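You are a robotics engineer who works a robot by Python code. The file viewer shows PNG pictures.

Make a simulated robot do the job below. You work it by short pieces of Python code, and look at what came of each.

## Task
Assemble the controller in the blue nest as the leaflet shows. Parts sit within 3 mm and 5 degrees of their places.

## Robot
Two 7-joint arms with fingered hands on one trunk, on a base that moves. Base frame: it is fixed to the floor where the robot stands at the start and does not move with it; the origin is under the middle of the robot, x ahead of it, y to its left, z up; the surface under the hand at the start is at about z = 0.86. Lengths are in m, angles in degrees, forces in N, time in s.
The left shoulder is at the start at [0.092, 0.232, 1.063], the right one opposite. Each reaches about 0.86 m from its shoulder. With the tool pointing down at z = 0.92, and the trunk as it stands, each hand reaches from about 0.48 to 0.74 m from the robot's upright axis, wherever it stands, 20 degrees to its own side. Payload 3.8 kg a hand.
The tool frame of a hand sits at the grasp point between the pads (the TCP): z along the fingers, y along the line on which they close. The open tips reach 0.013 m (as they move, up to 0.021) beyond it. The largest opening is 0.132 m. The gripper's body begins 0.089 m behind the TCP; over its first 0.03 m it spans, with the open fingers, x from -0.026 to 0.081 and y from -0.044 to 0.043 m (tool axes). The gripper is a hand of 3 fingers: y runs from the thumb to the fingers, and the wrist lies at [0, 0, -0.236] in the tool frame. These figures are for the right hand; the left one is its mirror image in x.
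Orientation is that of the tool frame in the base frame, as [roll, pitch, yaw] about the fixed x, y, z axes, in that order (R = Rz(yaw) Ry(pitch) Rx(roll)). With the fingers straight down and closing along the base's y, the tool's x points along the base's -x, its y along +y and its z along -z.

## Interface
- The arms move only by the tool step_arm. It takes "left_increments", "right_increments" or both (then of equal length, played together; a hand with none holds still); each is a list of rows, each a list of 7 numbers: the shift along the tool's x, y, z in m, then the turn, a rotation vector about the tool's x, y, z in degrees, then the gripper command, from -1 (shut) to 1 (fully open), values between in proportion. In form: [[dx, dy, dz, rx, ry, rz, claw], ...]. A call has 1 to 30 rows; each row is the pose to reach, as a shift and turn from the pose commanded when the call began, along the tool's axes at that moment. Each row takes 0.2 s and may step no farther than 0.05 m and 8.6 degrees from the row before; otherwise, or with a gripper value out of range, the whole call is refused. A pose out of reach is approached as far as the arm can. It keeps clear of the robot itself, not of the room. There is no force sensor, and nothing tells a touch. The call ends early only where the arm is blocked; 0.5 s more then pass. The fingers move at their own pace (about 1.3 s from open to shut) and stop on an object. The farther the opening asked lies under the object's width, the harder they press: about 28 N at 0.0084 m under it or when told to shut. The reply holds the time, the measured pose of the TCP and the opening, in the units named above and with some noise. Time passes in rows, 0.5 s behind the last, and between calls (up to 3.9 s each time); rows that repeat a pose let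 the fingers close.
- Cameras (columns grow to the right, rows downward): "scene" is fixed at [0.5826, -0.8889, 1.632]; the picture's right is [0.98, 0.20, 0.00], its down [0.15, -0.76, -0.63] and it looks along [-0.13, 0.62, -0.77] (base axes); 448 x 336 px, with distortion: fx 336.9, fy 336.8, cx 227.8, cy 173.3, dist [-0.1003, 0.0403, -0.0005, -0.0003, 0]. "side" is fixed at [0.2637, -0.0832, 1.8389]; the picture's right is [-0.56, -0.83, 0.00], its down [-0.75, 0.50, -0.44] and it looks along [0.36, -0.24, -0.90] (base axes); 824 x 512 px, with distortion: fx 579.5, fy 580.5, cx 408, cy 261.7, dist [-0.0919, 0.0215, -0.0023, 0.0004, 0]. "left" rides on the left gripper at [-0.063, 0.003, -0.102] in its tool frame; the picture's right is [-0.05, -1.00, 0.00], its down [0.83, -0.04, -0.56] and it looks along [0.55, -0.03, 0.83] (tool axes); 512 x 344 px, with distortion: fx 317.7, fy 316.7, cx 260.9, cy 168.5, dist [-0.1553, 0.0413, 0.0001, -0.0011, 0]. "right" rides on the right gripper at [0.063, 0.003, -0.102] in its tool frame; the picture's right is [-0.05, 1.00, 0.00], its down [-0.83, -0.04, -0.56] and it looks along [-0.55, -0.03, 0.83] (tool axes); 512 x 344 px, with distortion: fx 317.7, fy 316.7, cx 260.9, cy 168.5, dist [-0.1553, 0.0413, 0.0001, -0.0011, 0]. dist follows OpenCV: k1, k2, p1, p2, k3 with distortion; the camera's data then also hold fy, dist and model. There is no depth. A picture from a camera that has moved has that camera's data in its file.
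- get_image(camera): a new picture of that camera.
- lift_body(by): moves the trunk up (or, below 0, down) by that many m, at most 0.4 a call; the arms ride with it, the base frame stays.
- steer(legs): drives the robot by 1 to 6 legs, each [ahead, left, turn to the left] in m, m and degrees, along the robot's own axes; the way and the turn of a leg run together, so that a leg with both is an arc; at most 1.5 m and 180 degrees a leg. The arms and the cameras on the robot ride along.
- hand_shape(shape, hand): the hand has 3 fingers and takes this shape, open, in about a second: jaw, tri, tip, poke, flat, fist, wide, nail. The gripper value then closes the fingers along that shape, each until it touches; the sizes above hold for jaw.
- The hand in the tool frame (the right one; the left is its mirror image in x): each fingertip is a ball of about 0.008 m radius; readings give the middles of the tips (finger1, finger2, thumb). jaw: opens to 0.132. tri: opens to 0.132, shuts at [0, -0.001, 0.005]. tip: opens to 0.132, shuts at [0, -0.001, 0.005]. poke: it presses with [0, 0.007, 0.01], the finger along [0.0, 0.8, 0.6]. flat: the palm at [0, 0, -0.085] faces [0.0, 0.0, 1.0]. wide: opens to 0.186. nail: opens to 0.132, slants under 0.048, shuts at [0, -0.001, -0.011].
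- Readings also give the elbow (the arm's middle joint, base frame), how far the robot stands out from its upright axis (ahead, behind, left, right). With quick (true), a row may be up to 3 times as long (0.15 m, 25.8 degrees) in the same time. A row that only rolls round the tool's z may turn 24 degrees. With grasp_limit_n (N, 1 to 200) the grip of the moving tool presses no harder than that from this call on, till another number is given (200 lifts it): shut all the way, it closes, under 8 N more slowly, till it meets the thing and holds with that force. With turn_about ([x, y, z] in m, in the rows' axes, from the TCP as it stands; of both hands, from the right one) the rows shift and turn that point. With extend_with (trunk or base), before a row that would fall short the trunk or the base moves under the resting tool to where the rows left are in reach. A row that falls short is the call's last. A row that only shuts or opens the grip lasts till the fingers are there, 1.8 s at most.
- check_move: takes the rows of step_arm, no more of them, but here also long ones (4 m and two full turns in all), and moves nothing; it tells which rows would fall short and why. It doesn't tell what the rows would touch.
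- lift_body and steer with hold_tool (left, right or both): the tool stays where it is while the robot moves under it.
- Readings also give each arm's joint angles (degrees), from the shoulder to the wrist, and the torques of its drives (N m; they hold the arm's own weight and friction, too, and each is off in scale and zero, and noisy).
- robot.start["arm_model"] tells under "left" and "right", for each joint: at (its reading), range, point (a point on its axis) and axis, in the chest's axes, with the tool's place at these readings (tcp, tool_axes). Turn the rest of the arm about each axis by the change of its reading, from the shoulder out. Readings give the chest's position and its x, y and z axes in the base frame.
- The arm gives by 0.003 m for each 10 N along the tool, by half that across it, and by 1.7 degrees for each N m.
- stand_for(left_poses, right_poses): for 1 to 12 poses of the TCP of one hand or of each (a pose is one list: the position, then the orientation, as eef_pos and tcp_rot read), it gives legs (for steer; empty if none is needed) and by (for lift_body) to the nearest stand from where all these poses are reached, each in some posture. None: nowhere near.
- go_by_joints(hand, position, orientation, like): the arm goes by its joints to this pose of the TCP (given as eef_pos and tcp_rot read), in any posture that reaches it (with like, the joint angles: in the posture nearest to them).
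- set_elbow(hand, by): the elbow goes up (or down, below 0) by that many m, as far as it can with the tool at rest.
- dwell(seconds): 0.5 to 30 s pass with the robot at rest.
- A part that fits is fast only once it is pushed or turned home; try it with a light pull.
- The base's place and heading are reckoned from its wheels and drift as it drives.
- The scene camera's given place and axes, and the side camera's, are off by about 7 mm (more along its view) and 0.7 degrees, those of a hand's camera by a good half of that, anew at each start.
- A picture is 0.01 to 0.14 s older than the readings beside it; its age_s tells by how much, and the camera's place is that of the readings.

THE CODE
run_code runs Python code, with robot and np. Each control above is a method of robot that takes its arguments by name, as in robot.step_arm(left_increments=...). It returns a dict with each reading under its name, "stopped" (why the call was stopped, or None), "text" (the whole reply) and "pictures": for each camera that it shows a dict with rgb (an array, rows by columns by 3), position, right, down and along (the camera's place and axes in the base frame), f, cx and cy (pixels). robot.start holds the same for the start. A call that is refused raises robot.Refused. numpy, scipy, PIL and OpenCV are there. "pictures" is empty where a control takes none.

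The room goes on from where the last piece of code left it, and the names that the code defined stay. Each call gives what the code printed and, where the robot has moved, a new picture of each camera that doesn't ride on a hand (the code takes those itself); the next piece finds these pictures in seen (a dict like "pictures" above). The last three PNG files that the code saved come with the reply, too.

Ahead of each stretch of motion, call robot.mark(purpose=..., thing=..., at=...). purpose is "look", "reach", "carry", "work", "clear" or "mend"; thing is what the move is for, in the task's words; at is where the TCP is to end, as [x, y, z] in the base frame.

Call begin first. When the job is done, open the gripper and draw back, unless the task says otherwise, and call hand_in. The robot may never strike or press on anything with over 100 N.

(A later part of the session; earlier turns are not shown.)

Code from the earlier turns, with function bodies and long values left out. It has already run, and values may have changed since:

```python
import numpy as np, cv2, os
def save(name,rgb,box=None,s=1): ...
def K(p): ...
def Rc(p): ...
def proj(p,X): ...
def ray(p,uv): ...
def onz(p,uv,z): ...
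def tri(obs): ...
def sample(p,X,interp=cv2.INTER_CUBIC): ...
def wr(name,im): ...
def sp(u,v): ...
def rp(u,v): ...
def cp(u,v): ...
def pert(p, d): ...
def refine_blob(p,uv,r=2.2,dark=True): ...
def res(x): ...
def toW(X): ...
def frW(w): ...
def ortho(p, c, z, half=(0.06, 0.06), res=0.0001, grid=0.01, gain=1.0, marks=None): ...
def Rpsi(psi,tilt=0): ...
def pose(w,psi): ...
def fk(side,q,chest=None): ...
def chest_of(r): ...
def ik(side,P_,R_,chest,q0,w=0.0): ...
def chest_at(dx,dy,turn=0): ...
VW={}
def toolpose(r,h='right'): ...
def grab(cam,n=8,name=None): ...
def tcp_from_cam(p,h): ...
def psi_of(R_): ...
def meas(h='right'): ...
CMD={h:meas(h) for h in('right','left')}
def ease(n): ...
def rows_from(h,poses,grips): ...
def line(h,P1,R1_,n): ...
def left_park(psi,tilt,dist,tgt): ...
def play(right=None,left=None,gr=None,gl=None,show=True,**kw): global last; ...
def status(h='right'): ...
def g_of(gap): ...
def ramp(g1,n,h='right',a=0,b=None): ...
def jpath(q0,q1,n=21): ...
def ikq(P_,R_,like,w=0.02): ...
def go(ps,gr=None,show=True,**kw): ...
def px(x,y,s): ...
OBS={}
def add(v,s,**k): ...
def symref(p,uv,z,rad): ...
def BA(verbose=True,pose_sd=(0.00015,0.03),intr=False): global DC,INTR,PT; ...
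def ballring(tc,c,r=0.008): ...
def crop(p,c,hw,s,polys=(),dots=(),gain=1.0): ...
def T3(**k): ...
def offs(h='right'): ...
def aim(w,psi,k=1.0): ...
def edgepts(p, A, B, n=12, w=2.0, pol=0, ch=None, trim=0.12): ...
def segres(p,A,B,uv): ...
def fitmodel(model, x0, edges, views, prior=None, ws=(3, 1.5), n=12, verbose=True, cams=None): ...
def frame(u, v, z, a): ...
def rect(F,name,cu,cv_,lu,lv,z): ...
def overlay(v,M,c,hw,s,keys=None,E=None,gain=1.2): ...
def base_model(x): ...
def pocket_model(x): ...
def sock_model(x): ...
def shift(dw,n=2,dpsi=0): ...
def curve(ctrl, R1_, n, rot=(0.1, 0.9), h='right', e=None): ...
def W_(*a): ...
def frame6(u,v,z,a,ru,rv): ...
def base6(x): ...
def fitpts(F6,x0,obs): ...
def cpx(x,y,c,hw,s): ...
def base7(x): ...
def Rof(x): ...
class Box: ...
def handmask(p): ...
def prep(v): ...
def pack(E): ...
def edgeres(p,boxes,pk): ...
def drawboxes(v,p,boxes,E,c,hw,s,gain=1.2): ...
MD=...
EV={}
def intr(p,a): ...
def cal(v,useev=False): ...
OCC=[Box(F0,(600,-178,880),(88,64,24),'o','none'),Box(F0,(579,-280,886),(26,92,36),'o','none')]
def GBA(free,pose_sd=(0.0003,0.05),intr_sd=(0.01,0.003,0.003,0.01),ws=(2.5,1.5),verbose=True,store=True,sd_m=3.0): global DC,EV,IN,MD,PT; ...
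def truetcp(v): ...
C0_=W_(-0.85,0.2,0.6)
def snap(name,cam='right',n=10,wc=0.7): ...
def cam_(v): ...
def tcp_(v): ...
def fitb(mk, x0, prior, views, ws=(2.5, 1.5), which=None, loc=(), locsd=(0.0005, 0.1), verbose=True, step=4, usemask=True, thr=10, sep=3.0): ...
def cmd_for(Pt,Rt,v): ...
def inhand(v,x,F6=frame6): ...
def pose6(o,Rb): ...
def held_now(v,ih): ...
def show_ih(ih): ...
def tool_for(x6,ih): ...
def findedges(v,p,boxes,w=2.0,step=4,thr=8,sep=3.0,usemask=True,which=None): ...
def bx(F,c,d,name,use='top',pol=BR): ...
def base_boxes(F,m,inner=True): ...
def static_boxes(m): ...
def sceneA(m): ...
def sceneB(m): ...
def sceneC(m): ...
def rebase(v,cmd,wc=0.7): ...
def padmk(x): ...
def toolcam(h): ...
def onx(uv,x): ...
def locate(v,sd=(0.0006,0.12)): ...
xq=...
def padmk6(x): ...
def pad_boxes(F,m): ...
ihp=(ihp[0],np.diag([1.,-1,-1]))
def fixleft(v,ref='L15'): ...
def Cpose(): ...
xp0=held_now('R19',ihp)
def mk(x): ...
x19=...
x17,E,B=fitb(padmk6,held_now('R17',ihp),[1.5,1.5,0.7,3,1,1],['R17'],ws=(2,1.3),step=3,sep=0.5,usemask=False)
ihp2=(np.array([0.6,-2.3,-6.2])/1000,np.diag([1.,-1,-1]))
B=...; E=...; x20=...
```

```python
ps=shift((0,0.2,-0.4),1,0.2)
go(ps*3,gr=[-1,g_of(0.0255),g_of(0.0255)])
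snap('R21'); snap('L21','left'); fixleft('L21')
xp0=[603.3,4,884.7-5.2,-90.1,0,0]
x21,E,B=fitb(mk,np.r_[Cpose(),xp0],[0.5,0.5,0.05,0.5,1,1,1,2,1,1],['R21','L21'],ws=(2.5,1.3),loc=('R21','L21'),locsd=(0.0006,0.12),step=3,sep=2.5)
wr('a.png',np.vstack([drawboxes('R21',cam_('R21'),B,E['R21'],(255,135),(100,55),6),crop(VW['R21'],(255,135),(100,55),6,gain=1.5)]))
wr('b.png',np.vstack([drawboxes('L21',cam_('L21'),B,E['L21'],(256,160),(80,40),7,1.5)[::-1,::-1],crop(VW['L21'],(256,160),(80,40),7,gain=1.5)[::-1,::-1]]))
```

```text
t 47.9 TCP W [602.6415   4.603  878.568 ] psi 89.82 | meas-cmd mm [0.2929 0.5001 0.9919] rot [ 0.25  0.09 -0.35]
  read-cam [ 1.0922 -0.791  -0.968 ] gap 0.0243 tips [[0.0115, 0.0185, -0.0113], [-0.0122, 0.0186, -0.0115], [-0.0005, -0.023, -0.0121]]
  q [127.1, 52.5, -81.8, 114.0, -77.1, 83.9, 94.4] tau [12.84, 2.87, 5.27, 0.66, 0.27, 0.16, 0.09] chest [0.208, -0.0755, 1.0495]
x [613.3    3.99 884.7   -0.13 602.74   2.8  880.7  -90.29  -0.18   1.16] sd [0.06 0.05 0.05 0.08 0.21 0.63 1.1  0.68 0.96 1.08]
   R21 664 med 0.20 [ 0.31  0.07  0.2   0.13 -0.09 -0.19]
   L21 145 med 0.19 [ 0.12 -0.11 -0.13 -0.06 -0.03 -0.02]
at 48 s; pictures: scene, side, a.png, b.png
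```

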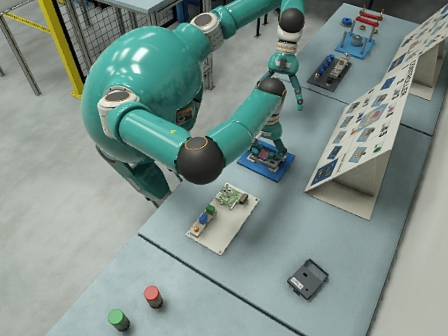

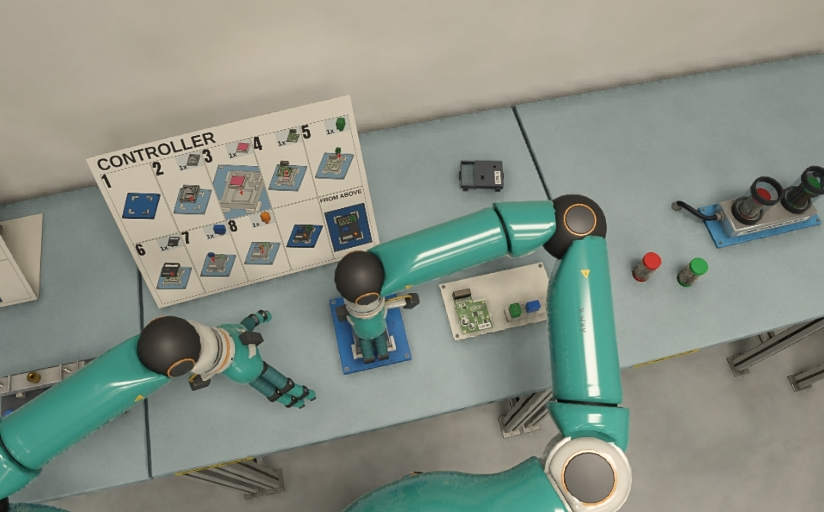

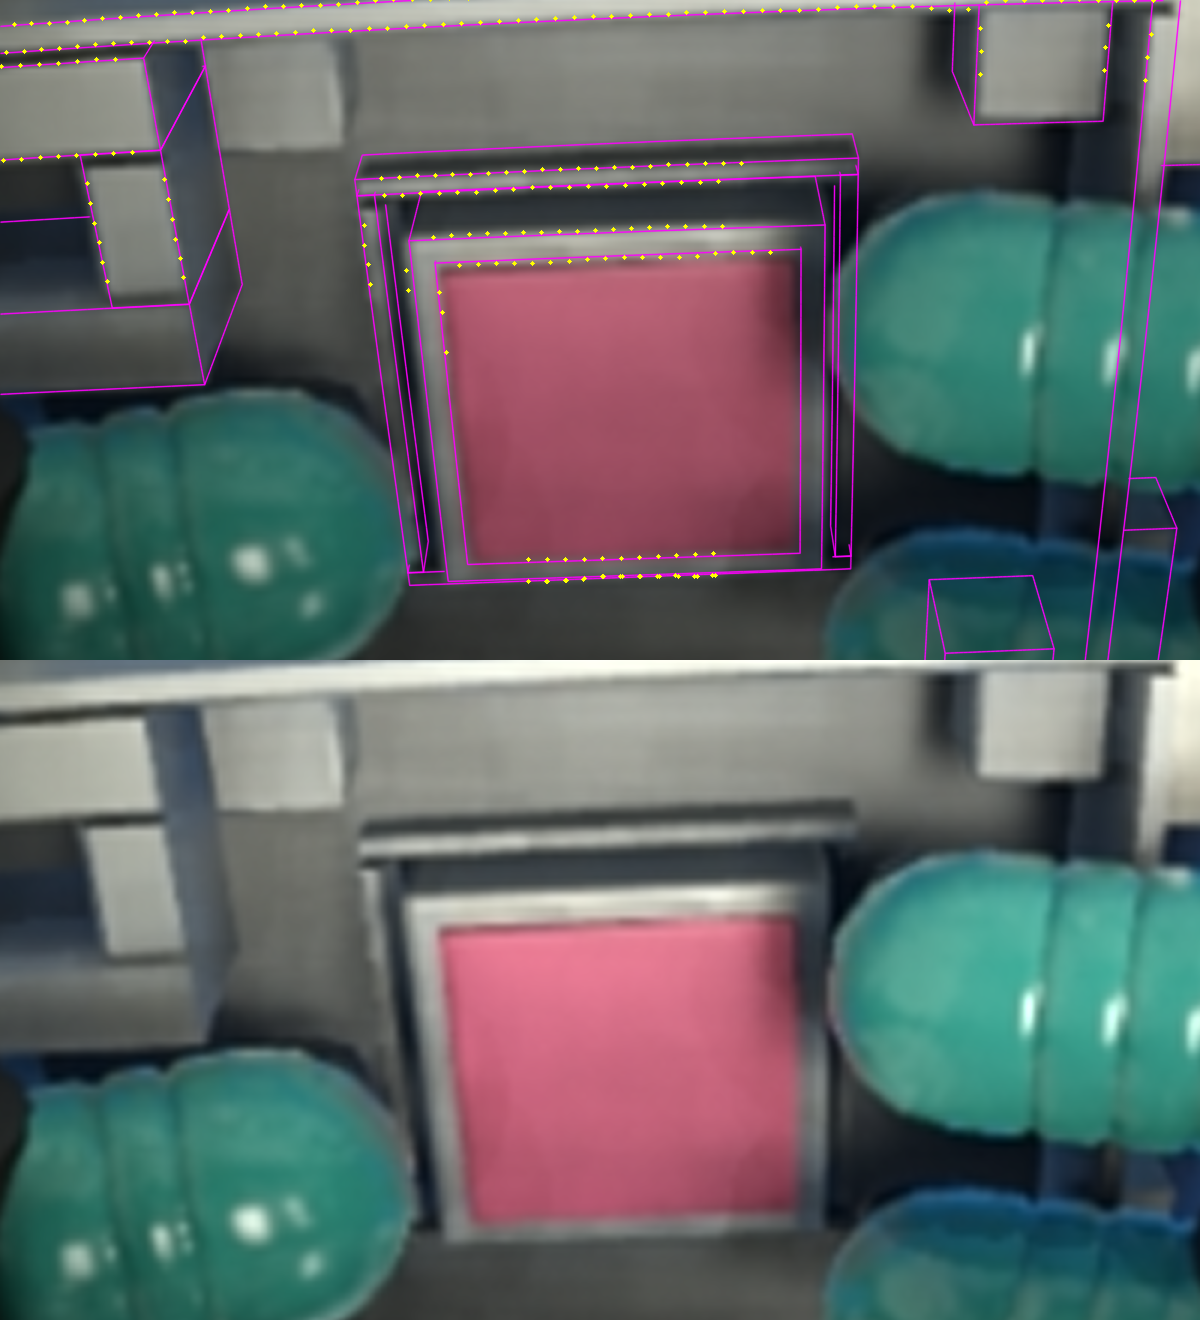

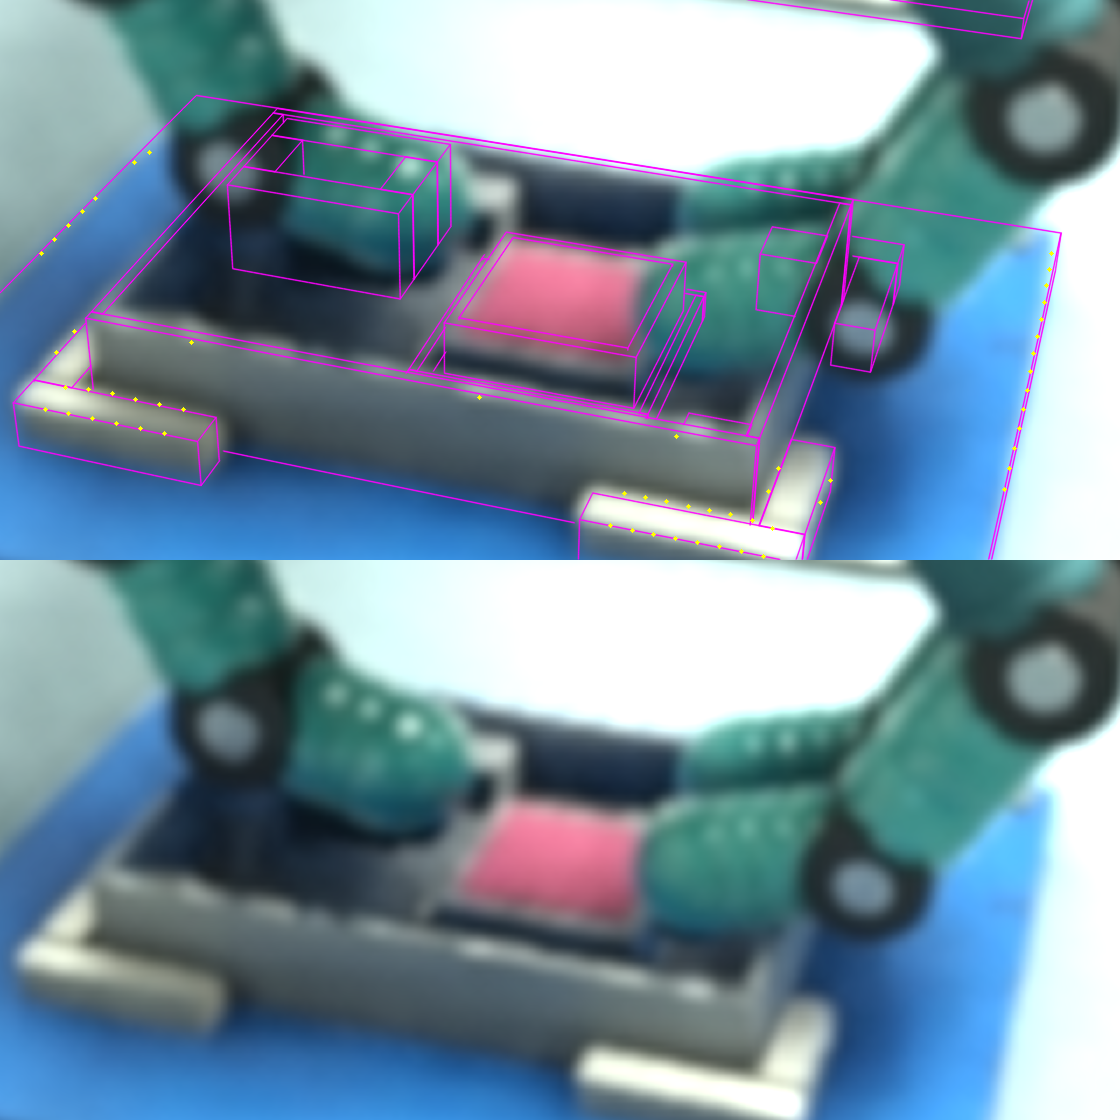

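```python
def pinkmk(x): return [bx(frame6(*x),(0,0,0),(22,22,0.4),'pink',pol=(0.5,-0.7,0.0))]
xk,E,B=fitb(pinkmk,[602.8,3.6,879.6,-90.2,0,0],[1,1,1.5,2,3,3],['R21','L21'],ws=(2,1.5),step=3,sep=0.1,usemask=False)
wr('a.png',np.hstack([ortho(cam_(v),(0.601,-0.18),0.8773,(0.05,0.04),0.00015,0.01,1.1) for v in('R2','R3','R4')]))
wr('b.png',np.vstack([np.hstack([crop(VW['R5'],(315,280),(50,50),6,gain=1.3),crop(VW['R3'],(312,210),(50,50),6,gain=1.3)]),np.hstack([crop(VW['R2'],(308,168),(50,50),6,gain=1.3),crop(VW['R16'],(52,180),(50,50),6,gain=1.3)])]))
wr('c.png',crop(VW['L19'],(215,222),(45,22),14,gain=1.1)[::-1,::-1])
```

```text
x [602.84   3.73 879.25 -90.16  -0.39   0.81] sd [0.06 0.11 0.17 0.55 1.19 0.51]
   R21 54 med 0.08 
   L21 7 med 0.09
at 48 s; pictures: a.png, b.png, c.png
```

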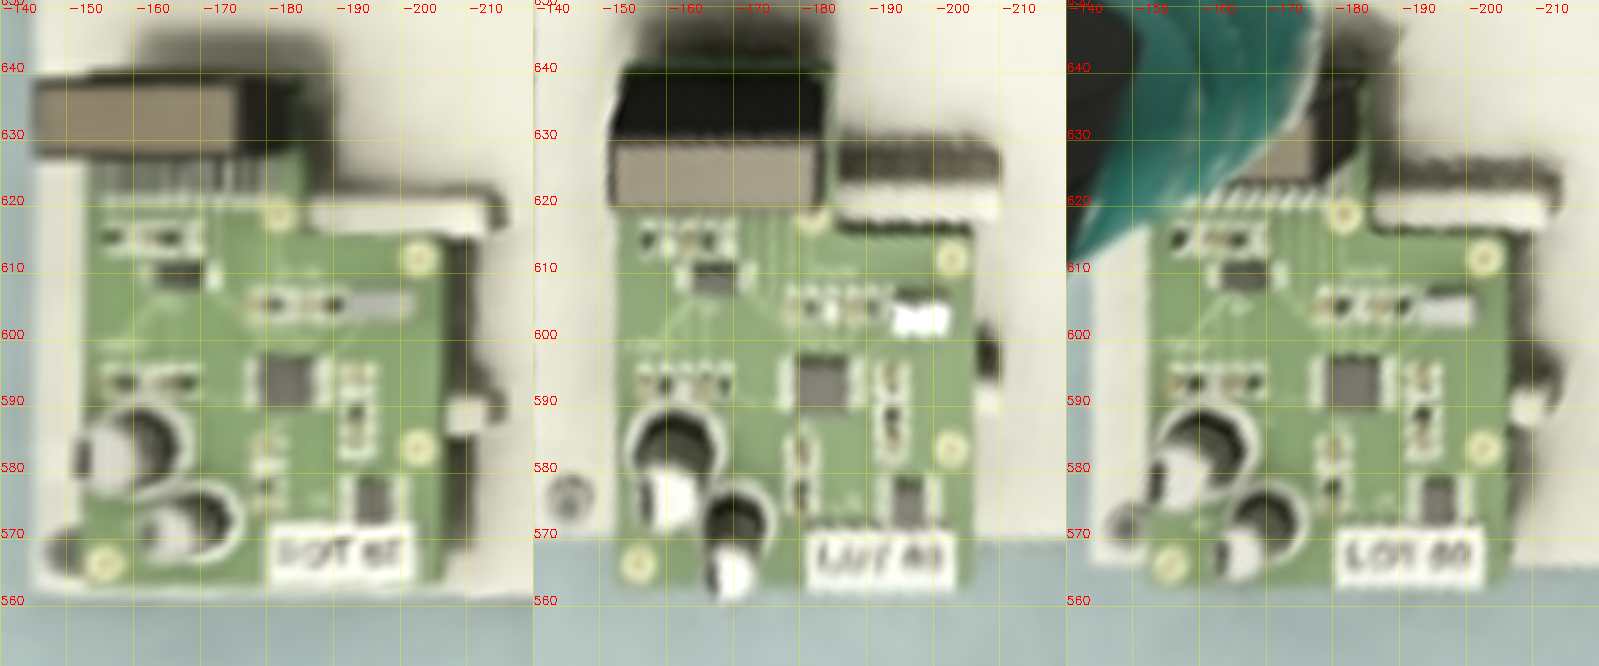

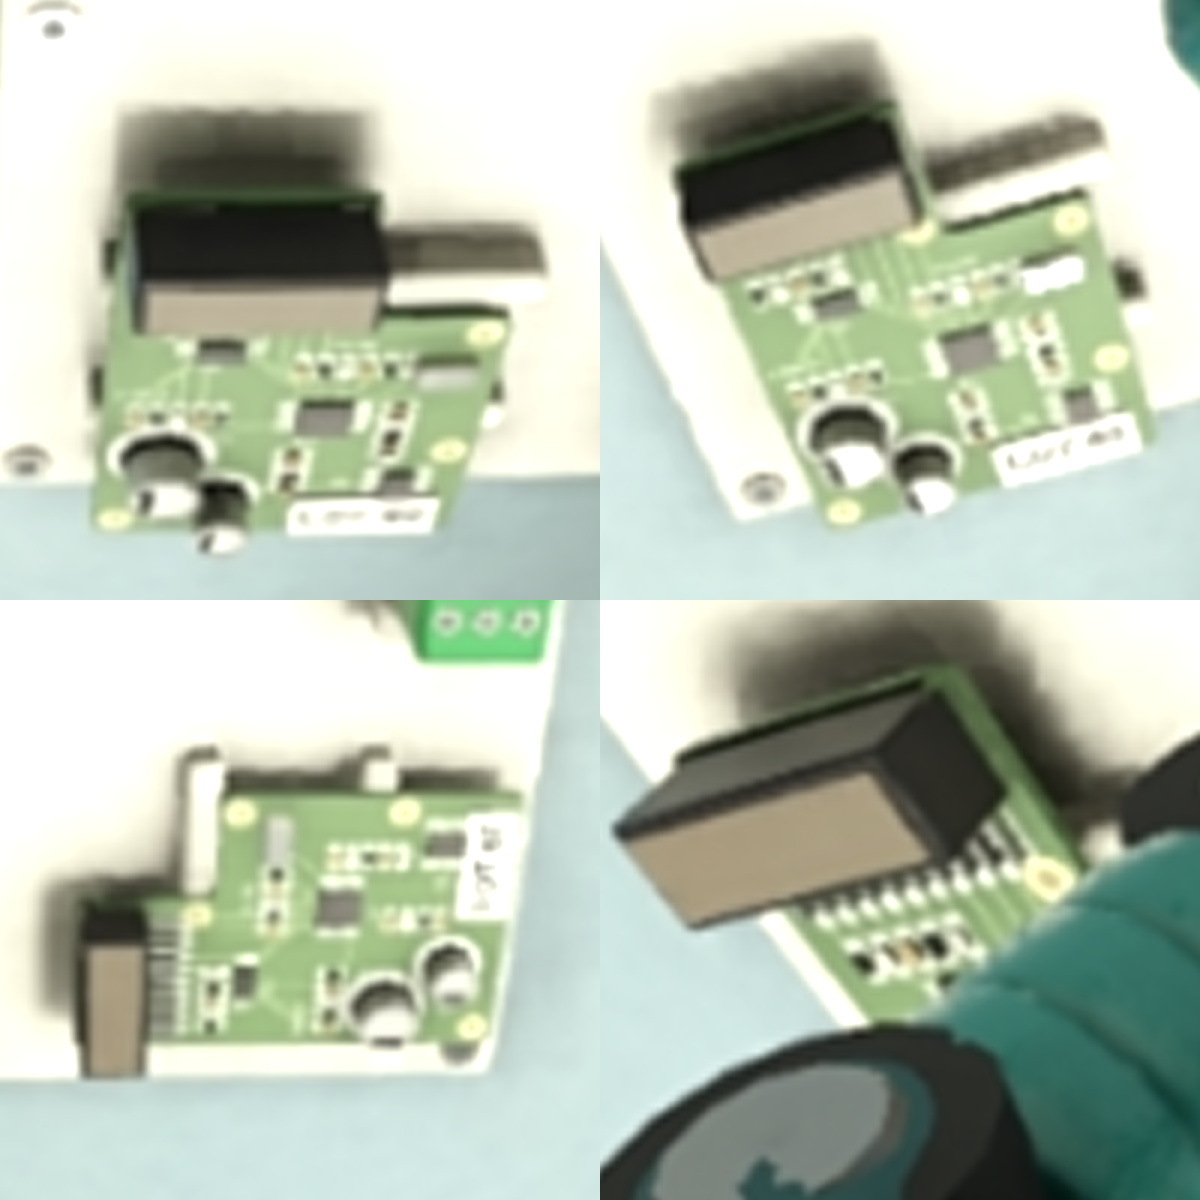

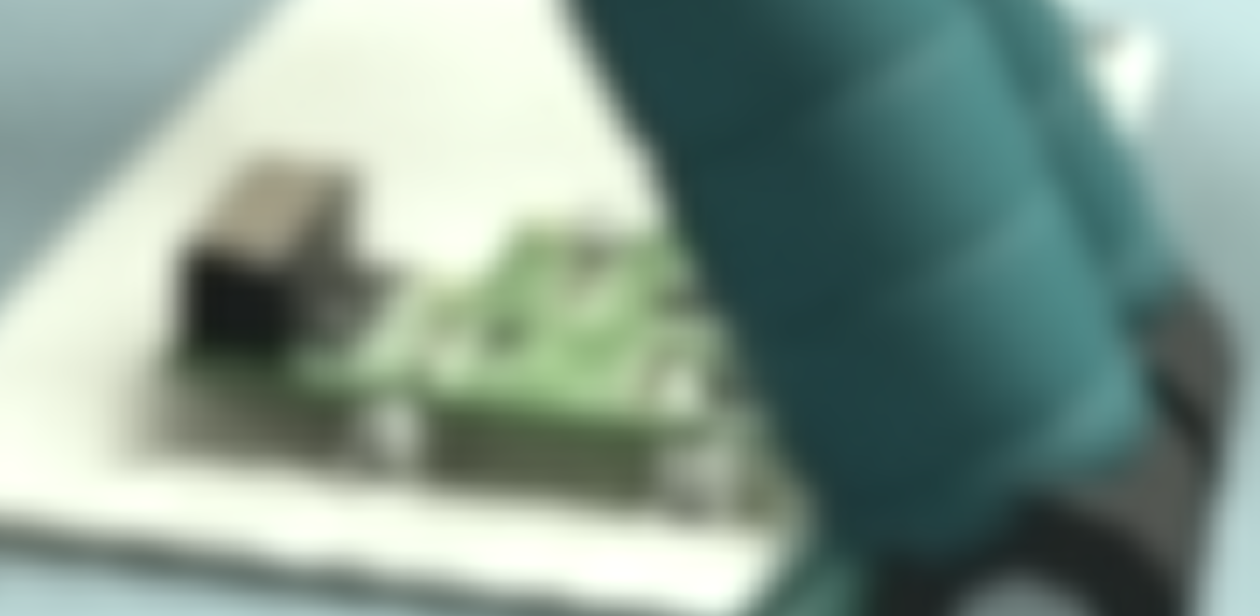

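```python
status()
GRN=(-0.5,0.8,-0.4)
def board_boxes(F,m):
    # m: L,W,notch u,notch v,thick, conn u,v,lu,lv,h, tan lu,lv
    L,Wd,nu_,nv_,th,cu,cv_,lu,lv,h,tu,tv=m
    B=[bx(F,((-L/2+nu_)/2,0,-th/2),(L/2+nu_,Wd,th),'pcb',(1,3,5,7),GRN),bx(F,((L/2+nu_)/2,(Wd/2+nv_)/2,-th/2),(L/2-nu_,Wd/2-nv_,th),'pcb',(1,3,7),GRN)]
    B.append(bx(F,(cu,cv_,h/2),(lu,lv,h),'conn','topv',None))
    B.append(bx(F,(cu,cv_,h),(tu,tv,0.4),'tan','top',(.5,.4,.1)))
    B+=[Box(F,(-19,19,4.5),(10,10,9),'cap','none'),Box(F,(-29,10,4.5),(8,8,9),'cap','none')]
    return B
bm0=[77.5,54,14.3,-6,1.8,31.8,11,12,30,13,10,28]
xb0=[601.8,-179.5,877.2,-0.1]
for v in ('R2','R3','R4','R5'):
    pass
print('tan corners',T3(R2=(817,533),R3=(937,564),R5=(986,826)))
xbd,E,B=fitb(lambda x:board_boxes(frame(*x[:4]),x[4:]),xb0+bm0,[1,1,0.2,1, 1,1,1,1,0.05,1,1,1,1,1.5,1,1],['R2','R3','R4','R5','R16','R6'],ws=(2.5,1.5,1.2),step=3,sep=1.5)
wr('a.png',np.vstack([np.hstack([drawboxes('R5',cam_('R5'),B,E['R5'],(315,280),(50,50),6),drawboxes('R3',cam_('R3'),B,E['R3'],(312,210),(50,50),6)]),np.hstack([drawboxes('R2',cam_('R2'),B,E['R2'],(308,168),(50,50),6),drawboxes('R16',cam_('R16'),B,E['R16'],(52,180),(50,50),6)])]))
```

```text
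t 47.9 TCP W [602.6415   4.603  878.568 ] psi 89.82 | meas-cmd mm [0.2929 0.5001 0.9919] rot [ 0.25  0.09 -0.35]
  read-cam [ 1.0922 -0.791  -0.968 ] gap 0.0243 tips [[0.0115, 0.0185, -0.0113], [-0.0122, 0.0186, -0.0115], [-0.0005, -0.023, -0.0121]]
  q [127.1, 52.5, -81.8, 114.0, -77.1, 83.9, 94.4] tau [12.84, 2.87, 5.27, 0.66, 0.27, 0.16, 0.09] chest [0.208, -0.0755, 1.0495]
tan corners (array([ 639.7, -182.9,  889.4]), [2.2, 1.45, 1.48])
x [ 601.68 -178.52  875.76    0.53   77.5    54.57   14.29   -6.      1.8    31.7     9.42   12.31   30.48   14.39   11.02   28.  ] sd [0.59 0.19 0.21 0.26 1.   0.25 0.61 1.   0.05 0.6  0.3  0.32 0.14 0.27 0.9  1.  ]
   R2 12 med 0.22 
   R3 1 med 0.14 
   R4 7 med 0.19 
   R5 19 med 0.18 
   R16 17 med 0.10 
   R6 9 med 0.26
at 48 s; pictures: a.png
```

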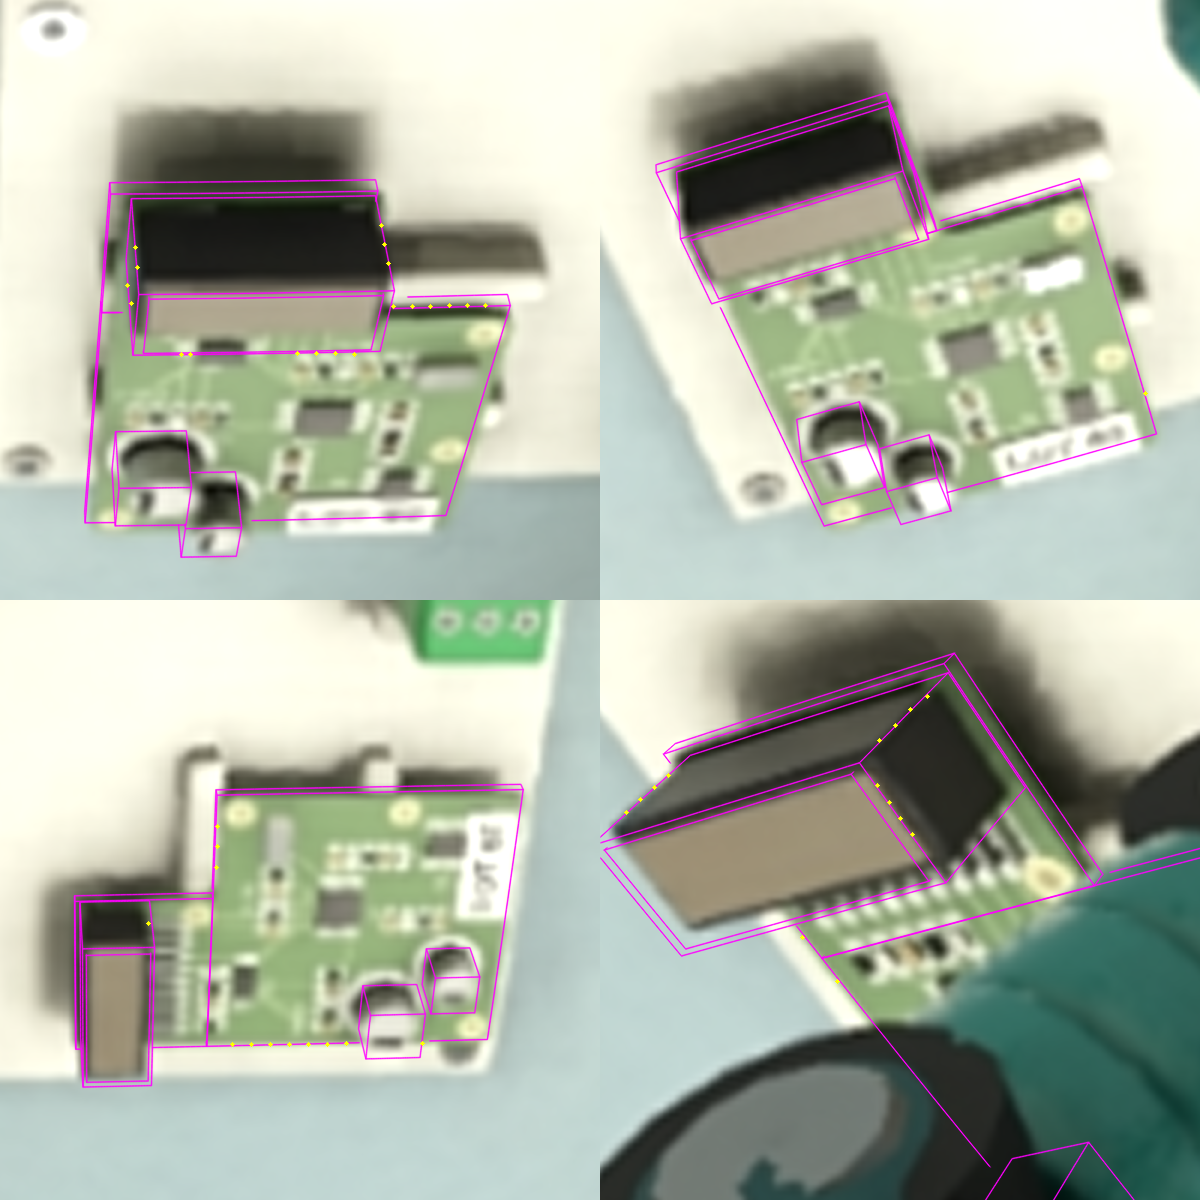

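```python
CR={'R5':((315,280),0,0),'R3':((312,210),600,0),'R2':((308,168),0,600),'R16':((52,180),600,600)}
def T6(**k):
    X_,e=tri([(cam_(v),cpx(xy[0]-CR[v][1],xy[1]-CR[v][2],CR[v][0],(50,50),6)) for v,xy in k.items()]); return (toW(X_)*1000).round(1),e
print('tan FL',T6(R5=(145,290),R3=(697,232),R2=(90,1078),R16=(626,836)))
print('tan FR',T6(R5=(385,286),R3=(900,171),R2=(86,945),R16=(872,770)))
print('tan NR',T6(R5=(378,330),R3=(914,222),R2=(141,944),R16=(922,860)))
print('tan NL',T6(R5=(143,333),R3=(718,277),R2=(141,1078),R16=(692,927)))
def Z6(v,xy,z): return (toW(onz(cam_(v),cpx(xy[0]-CR[v][1],xy[1]-CR[v][2],CR[v][0],(50,50),6),z/1000))[0]*1000).round(1)
print('conn foot FR',Z6('R16',(938,690),877.2),'NR',Z6('R16',(1004,792),877.2),'pcb FR',Z6('R16',(945,680),877.2))
print('pcb NL',Z6('R5',(90,530),877.2),Z6('R3',(828,531),877.2),'NR',Z6('R5',(440,526),877.2),Z6('R3',(1158,440),877.2),'notch R',Z6('R5',(510,316),877.2),Z6('R3',(1087,199),877.2))
print('cap1',T6(R5=(165,498),R3=(853,464),R2=(385,1024)),'cap2',T6(R5=(221,540),R3=(930,496),R2=(450,985)))
```

```text
tan FL (array([ 638.1, -154.9,  888.4]), [0.43, 0.65, 0.65, 0.55])
tan FR (array([ 638.5, -183.5,  888.8]), [0.18, 0.07, 0.4, 0.39])
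tan NR (array([ 629.6, -183.3,  889.1]), [0.46, 0.37, 0.57, 0.71])
tan NL (array([ 628.9, -154.9,  888.5]), [0.11, 0.84, 0.81, 0.32])
conn foot FR [ 638.8 -183.3  877.2] NR [ 628.  -183.1  877.2] pcb FR [ 639.5 -184.6  877.2]
pcb NL [ 563.  -152.3  877.2] [ 562.8 -152.2  877.2] NR [ 562.5 -205.2  877.2] [ 563.2 -206.2  877.2] notch R [ 615.8 -205.5  877.2] [ 614.9 -205.8  877.2]
cap1 (array([ 584.1, -161.7,  884.3]), [0.32, 0.32, 0.5]) cap2 (array([ 573.3, -170.6,  884.7]), [0.41, 0.3, 0.46])
at 48 s; pictures: none, as the robot has not moved
```

```python
P0,R0_=CMD['right']
robot.mark(purpose='reach',thing='circuit board',at=[float(a) for a in W_(631.9,-169.1,876)])
Pg=W_(631.9,-169.1,876.2)-C0_
ps=curve([P0+W_(0,0,32),W_(618,-80,915),Pg+W_(0,0,38),Pg+W_(0,0,4),Pg],Rpsi(89.9),14)
for p_,_ in ps: print((toW(p_)*1000).round(1),end=' ')
go(ps)
snap('R22'); snap('L22','left'); fixleft('L22'); save('a.png',VW['R22']['rgb'],None,3)
wr('b.png',crop(VW['L22'],(240,190),(100,70),6)[::-1,::-1])
```

```text
[602.4   3.7 883.4] [603.    0.7 893.4] [604.7  -8.7 904. ] [607.7 -24.6 910.5] [611.3 -44.  912.7] [615.1 -65.1 913.7] [619.  -87.  914.3] [ 622.8 -109.   914.4] [ 626.3 -130.2  914.1] [ 629.5 -149.7  912. ] [ 632.1 -165.4  905.2] [ 632.7 -169.3  891.9] [ 632.7 -169.3  881.4] [ 632.7 -169.3  875.6] t 51.1 TCP W [ 632.6528 -168.9321  874.8747] psi 89.98 | meas-cmd mm [-0.0972  0.3679 -0.7253] rot [0.07 0.03 0.08]
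  read-cam [ 0.7341 -0.2171  1.0253] gap 0.0248 tips [[0.0116, 0.0206, -0.0109], [-0.0122, 0.0213, -0.0112], [-0.0007, -0.0223, -0.0121]]
  q [118.6, 82.6, -79.7, 123.0, -77.7, 85.0, 72.5] tau [10.11, 2.6, 5.52, 0.32, 0.02, 0.15, 0.09] chest [0.2089, -0.074, 1.0493]
at 51 s; pictures: scene, side, a.png, b.png
```

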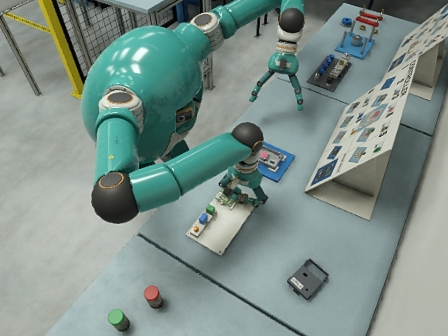

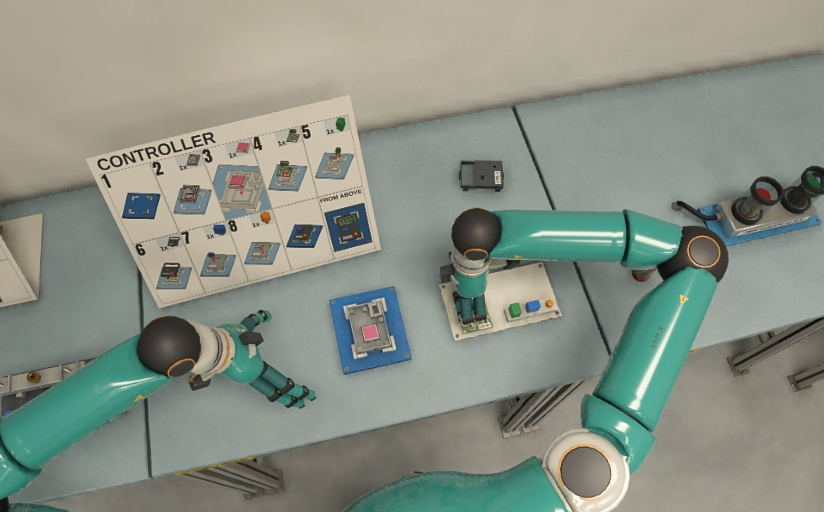

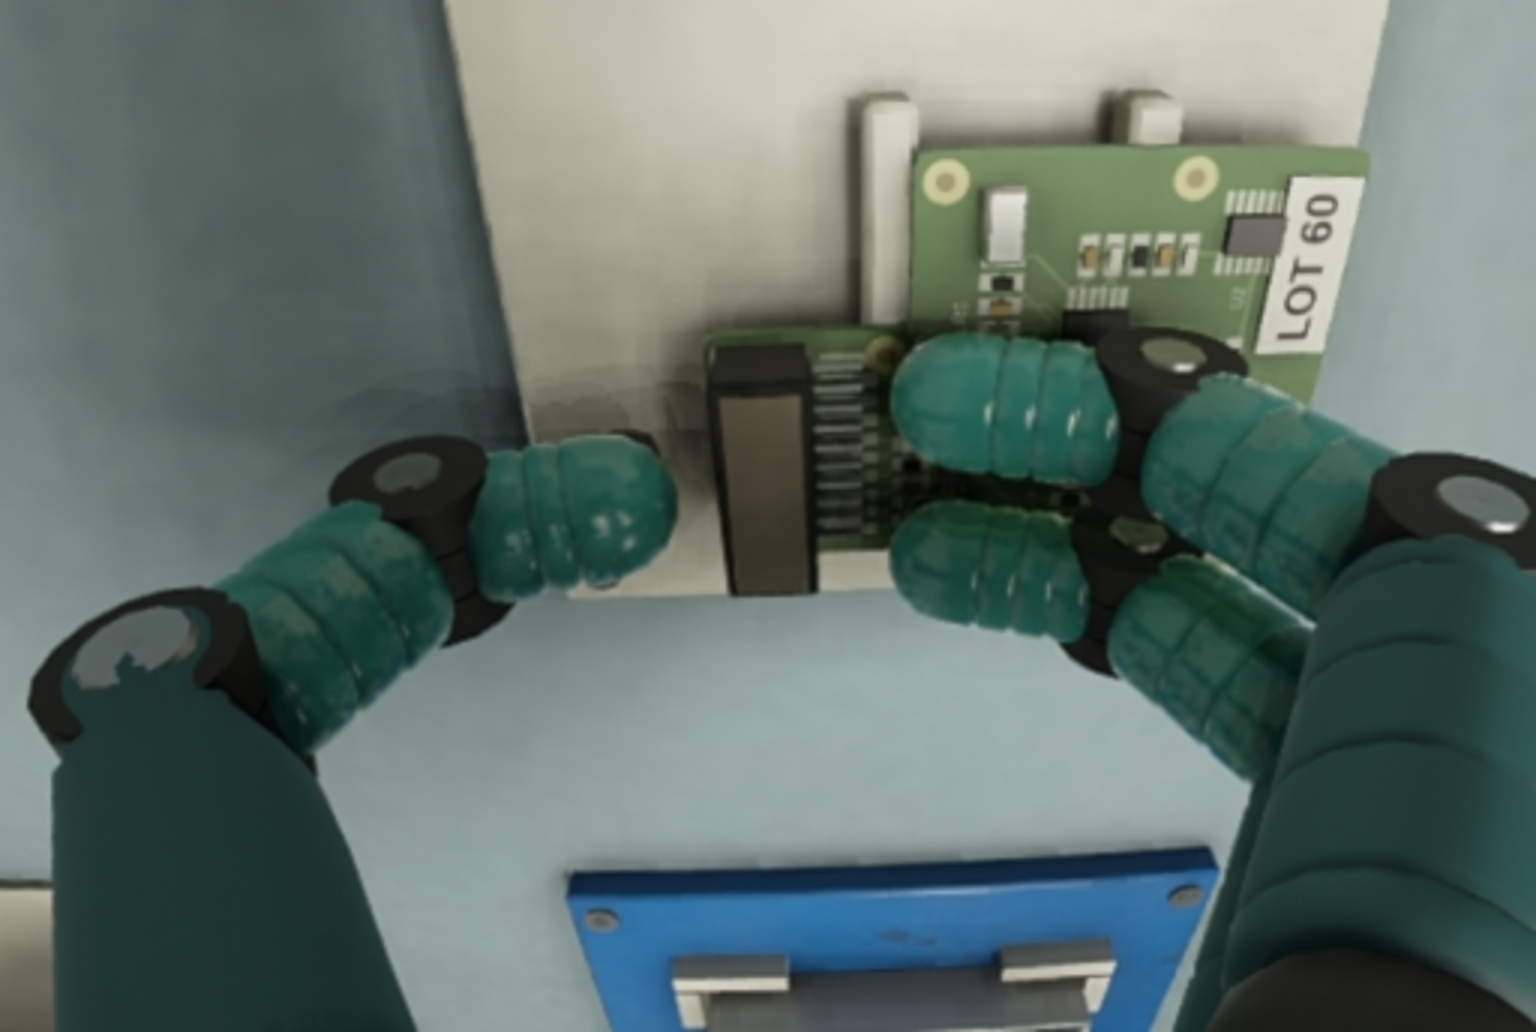

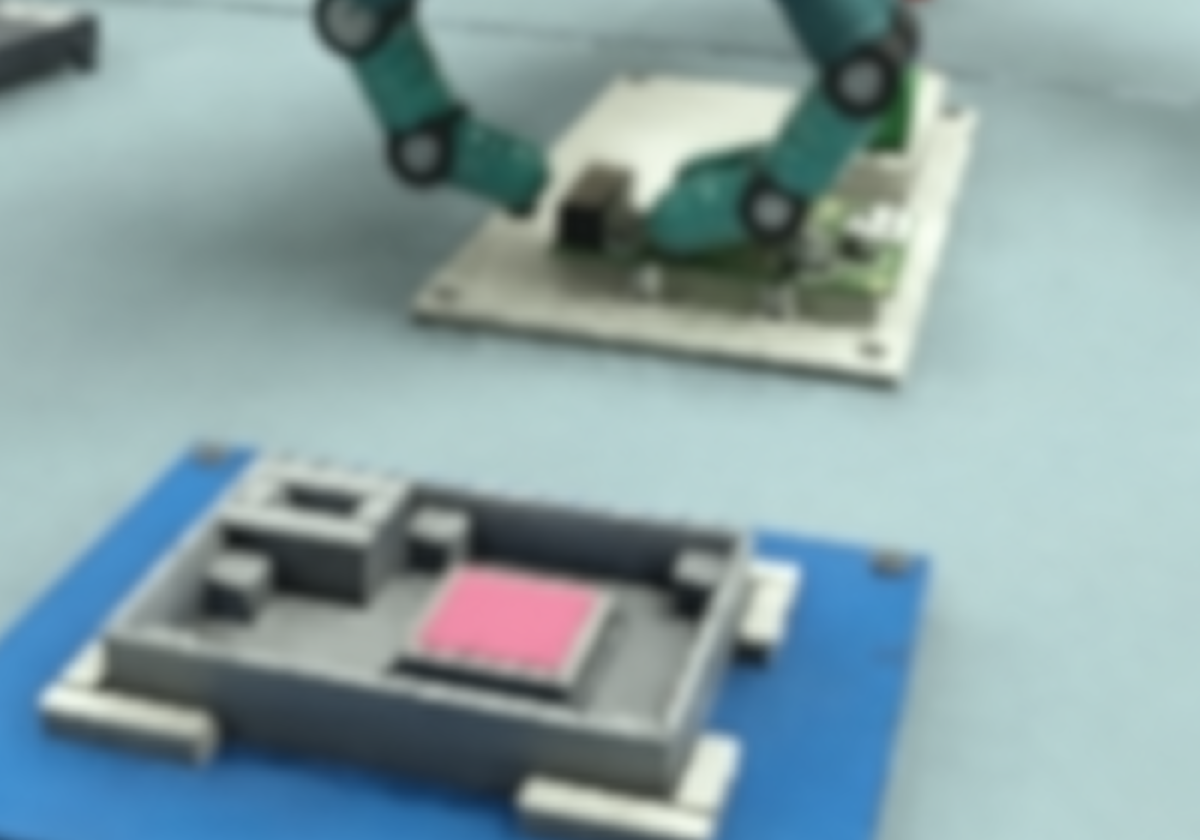

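```python
add('R22',3,g1=(946,182),g2=(1195,178),g3=(884,355),nFR=(602,920),nNR=(1185,897))
for k in('g1','g2'):
    u2=symref(cam_('R22'),OBS[('R22',k)],0.8773,0.0027); print(u2-OBS[('R22',k)]); OBS[('R22',k)]=u2
locate('R22'); print(toW(tcp_('R22')[0])*1000)
wr('a.png',ortho(cam_('R22'),(0.603,-0.182),0.8773,(0.045,0.035),0.00007,0.005,1.3))
go([CMD['right']]*2,gr=[g_of(0.016),-1],grasp_limit_n=7)
snap('R23'); save('b.png',VW['R23']['rgb'],None,3)
```

```text
[-0.1411 -0.2269]
[ 0.279  -0.0038]
loc R22 [ 0.68  0.27 -0.4  -0.03 -0.02 -0.07] res [-0.1 -0.3 -0.1  0.   1.3  0.8 -0.8  0.1  0.2 -0.3]
[ 631.4909 -168.9559  876.3221]
t 53.3 TCP W [ 632.6724 -168.8058  875.0967] psi 89.97 | meas-cmd mm [-0.0776  0.4942 -0.5033] rot [0.09 0.   0.07]
  read-cam [ 0.7721 -0.2143  1.1033] gap 0.0088 tips [[0.0118, 0.0122, -0.0107], [-0.0125, 0.012, -0.0115], [0.0001, -0.0136, -0.0126]]
  q [118.6, 82.6, -79.7, 123.0, -77.7, 85.0, 72.5] tau [9.46, 2.92, 5.5, 0.56, 0.05, 0.2, 0.15] chest [0.2089, -0.074, 1.0493]
at 53 s; pictures: scene, side, a.png, b.png
```

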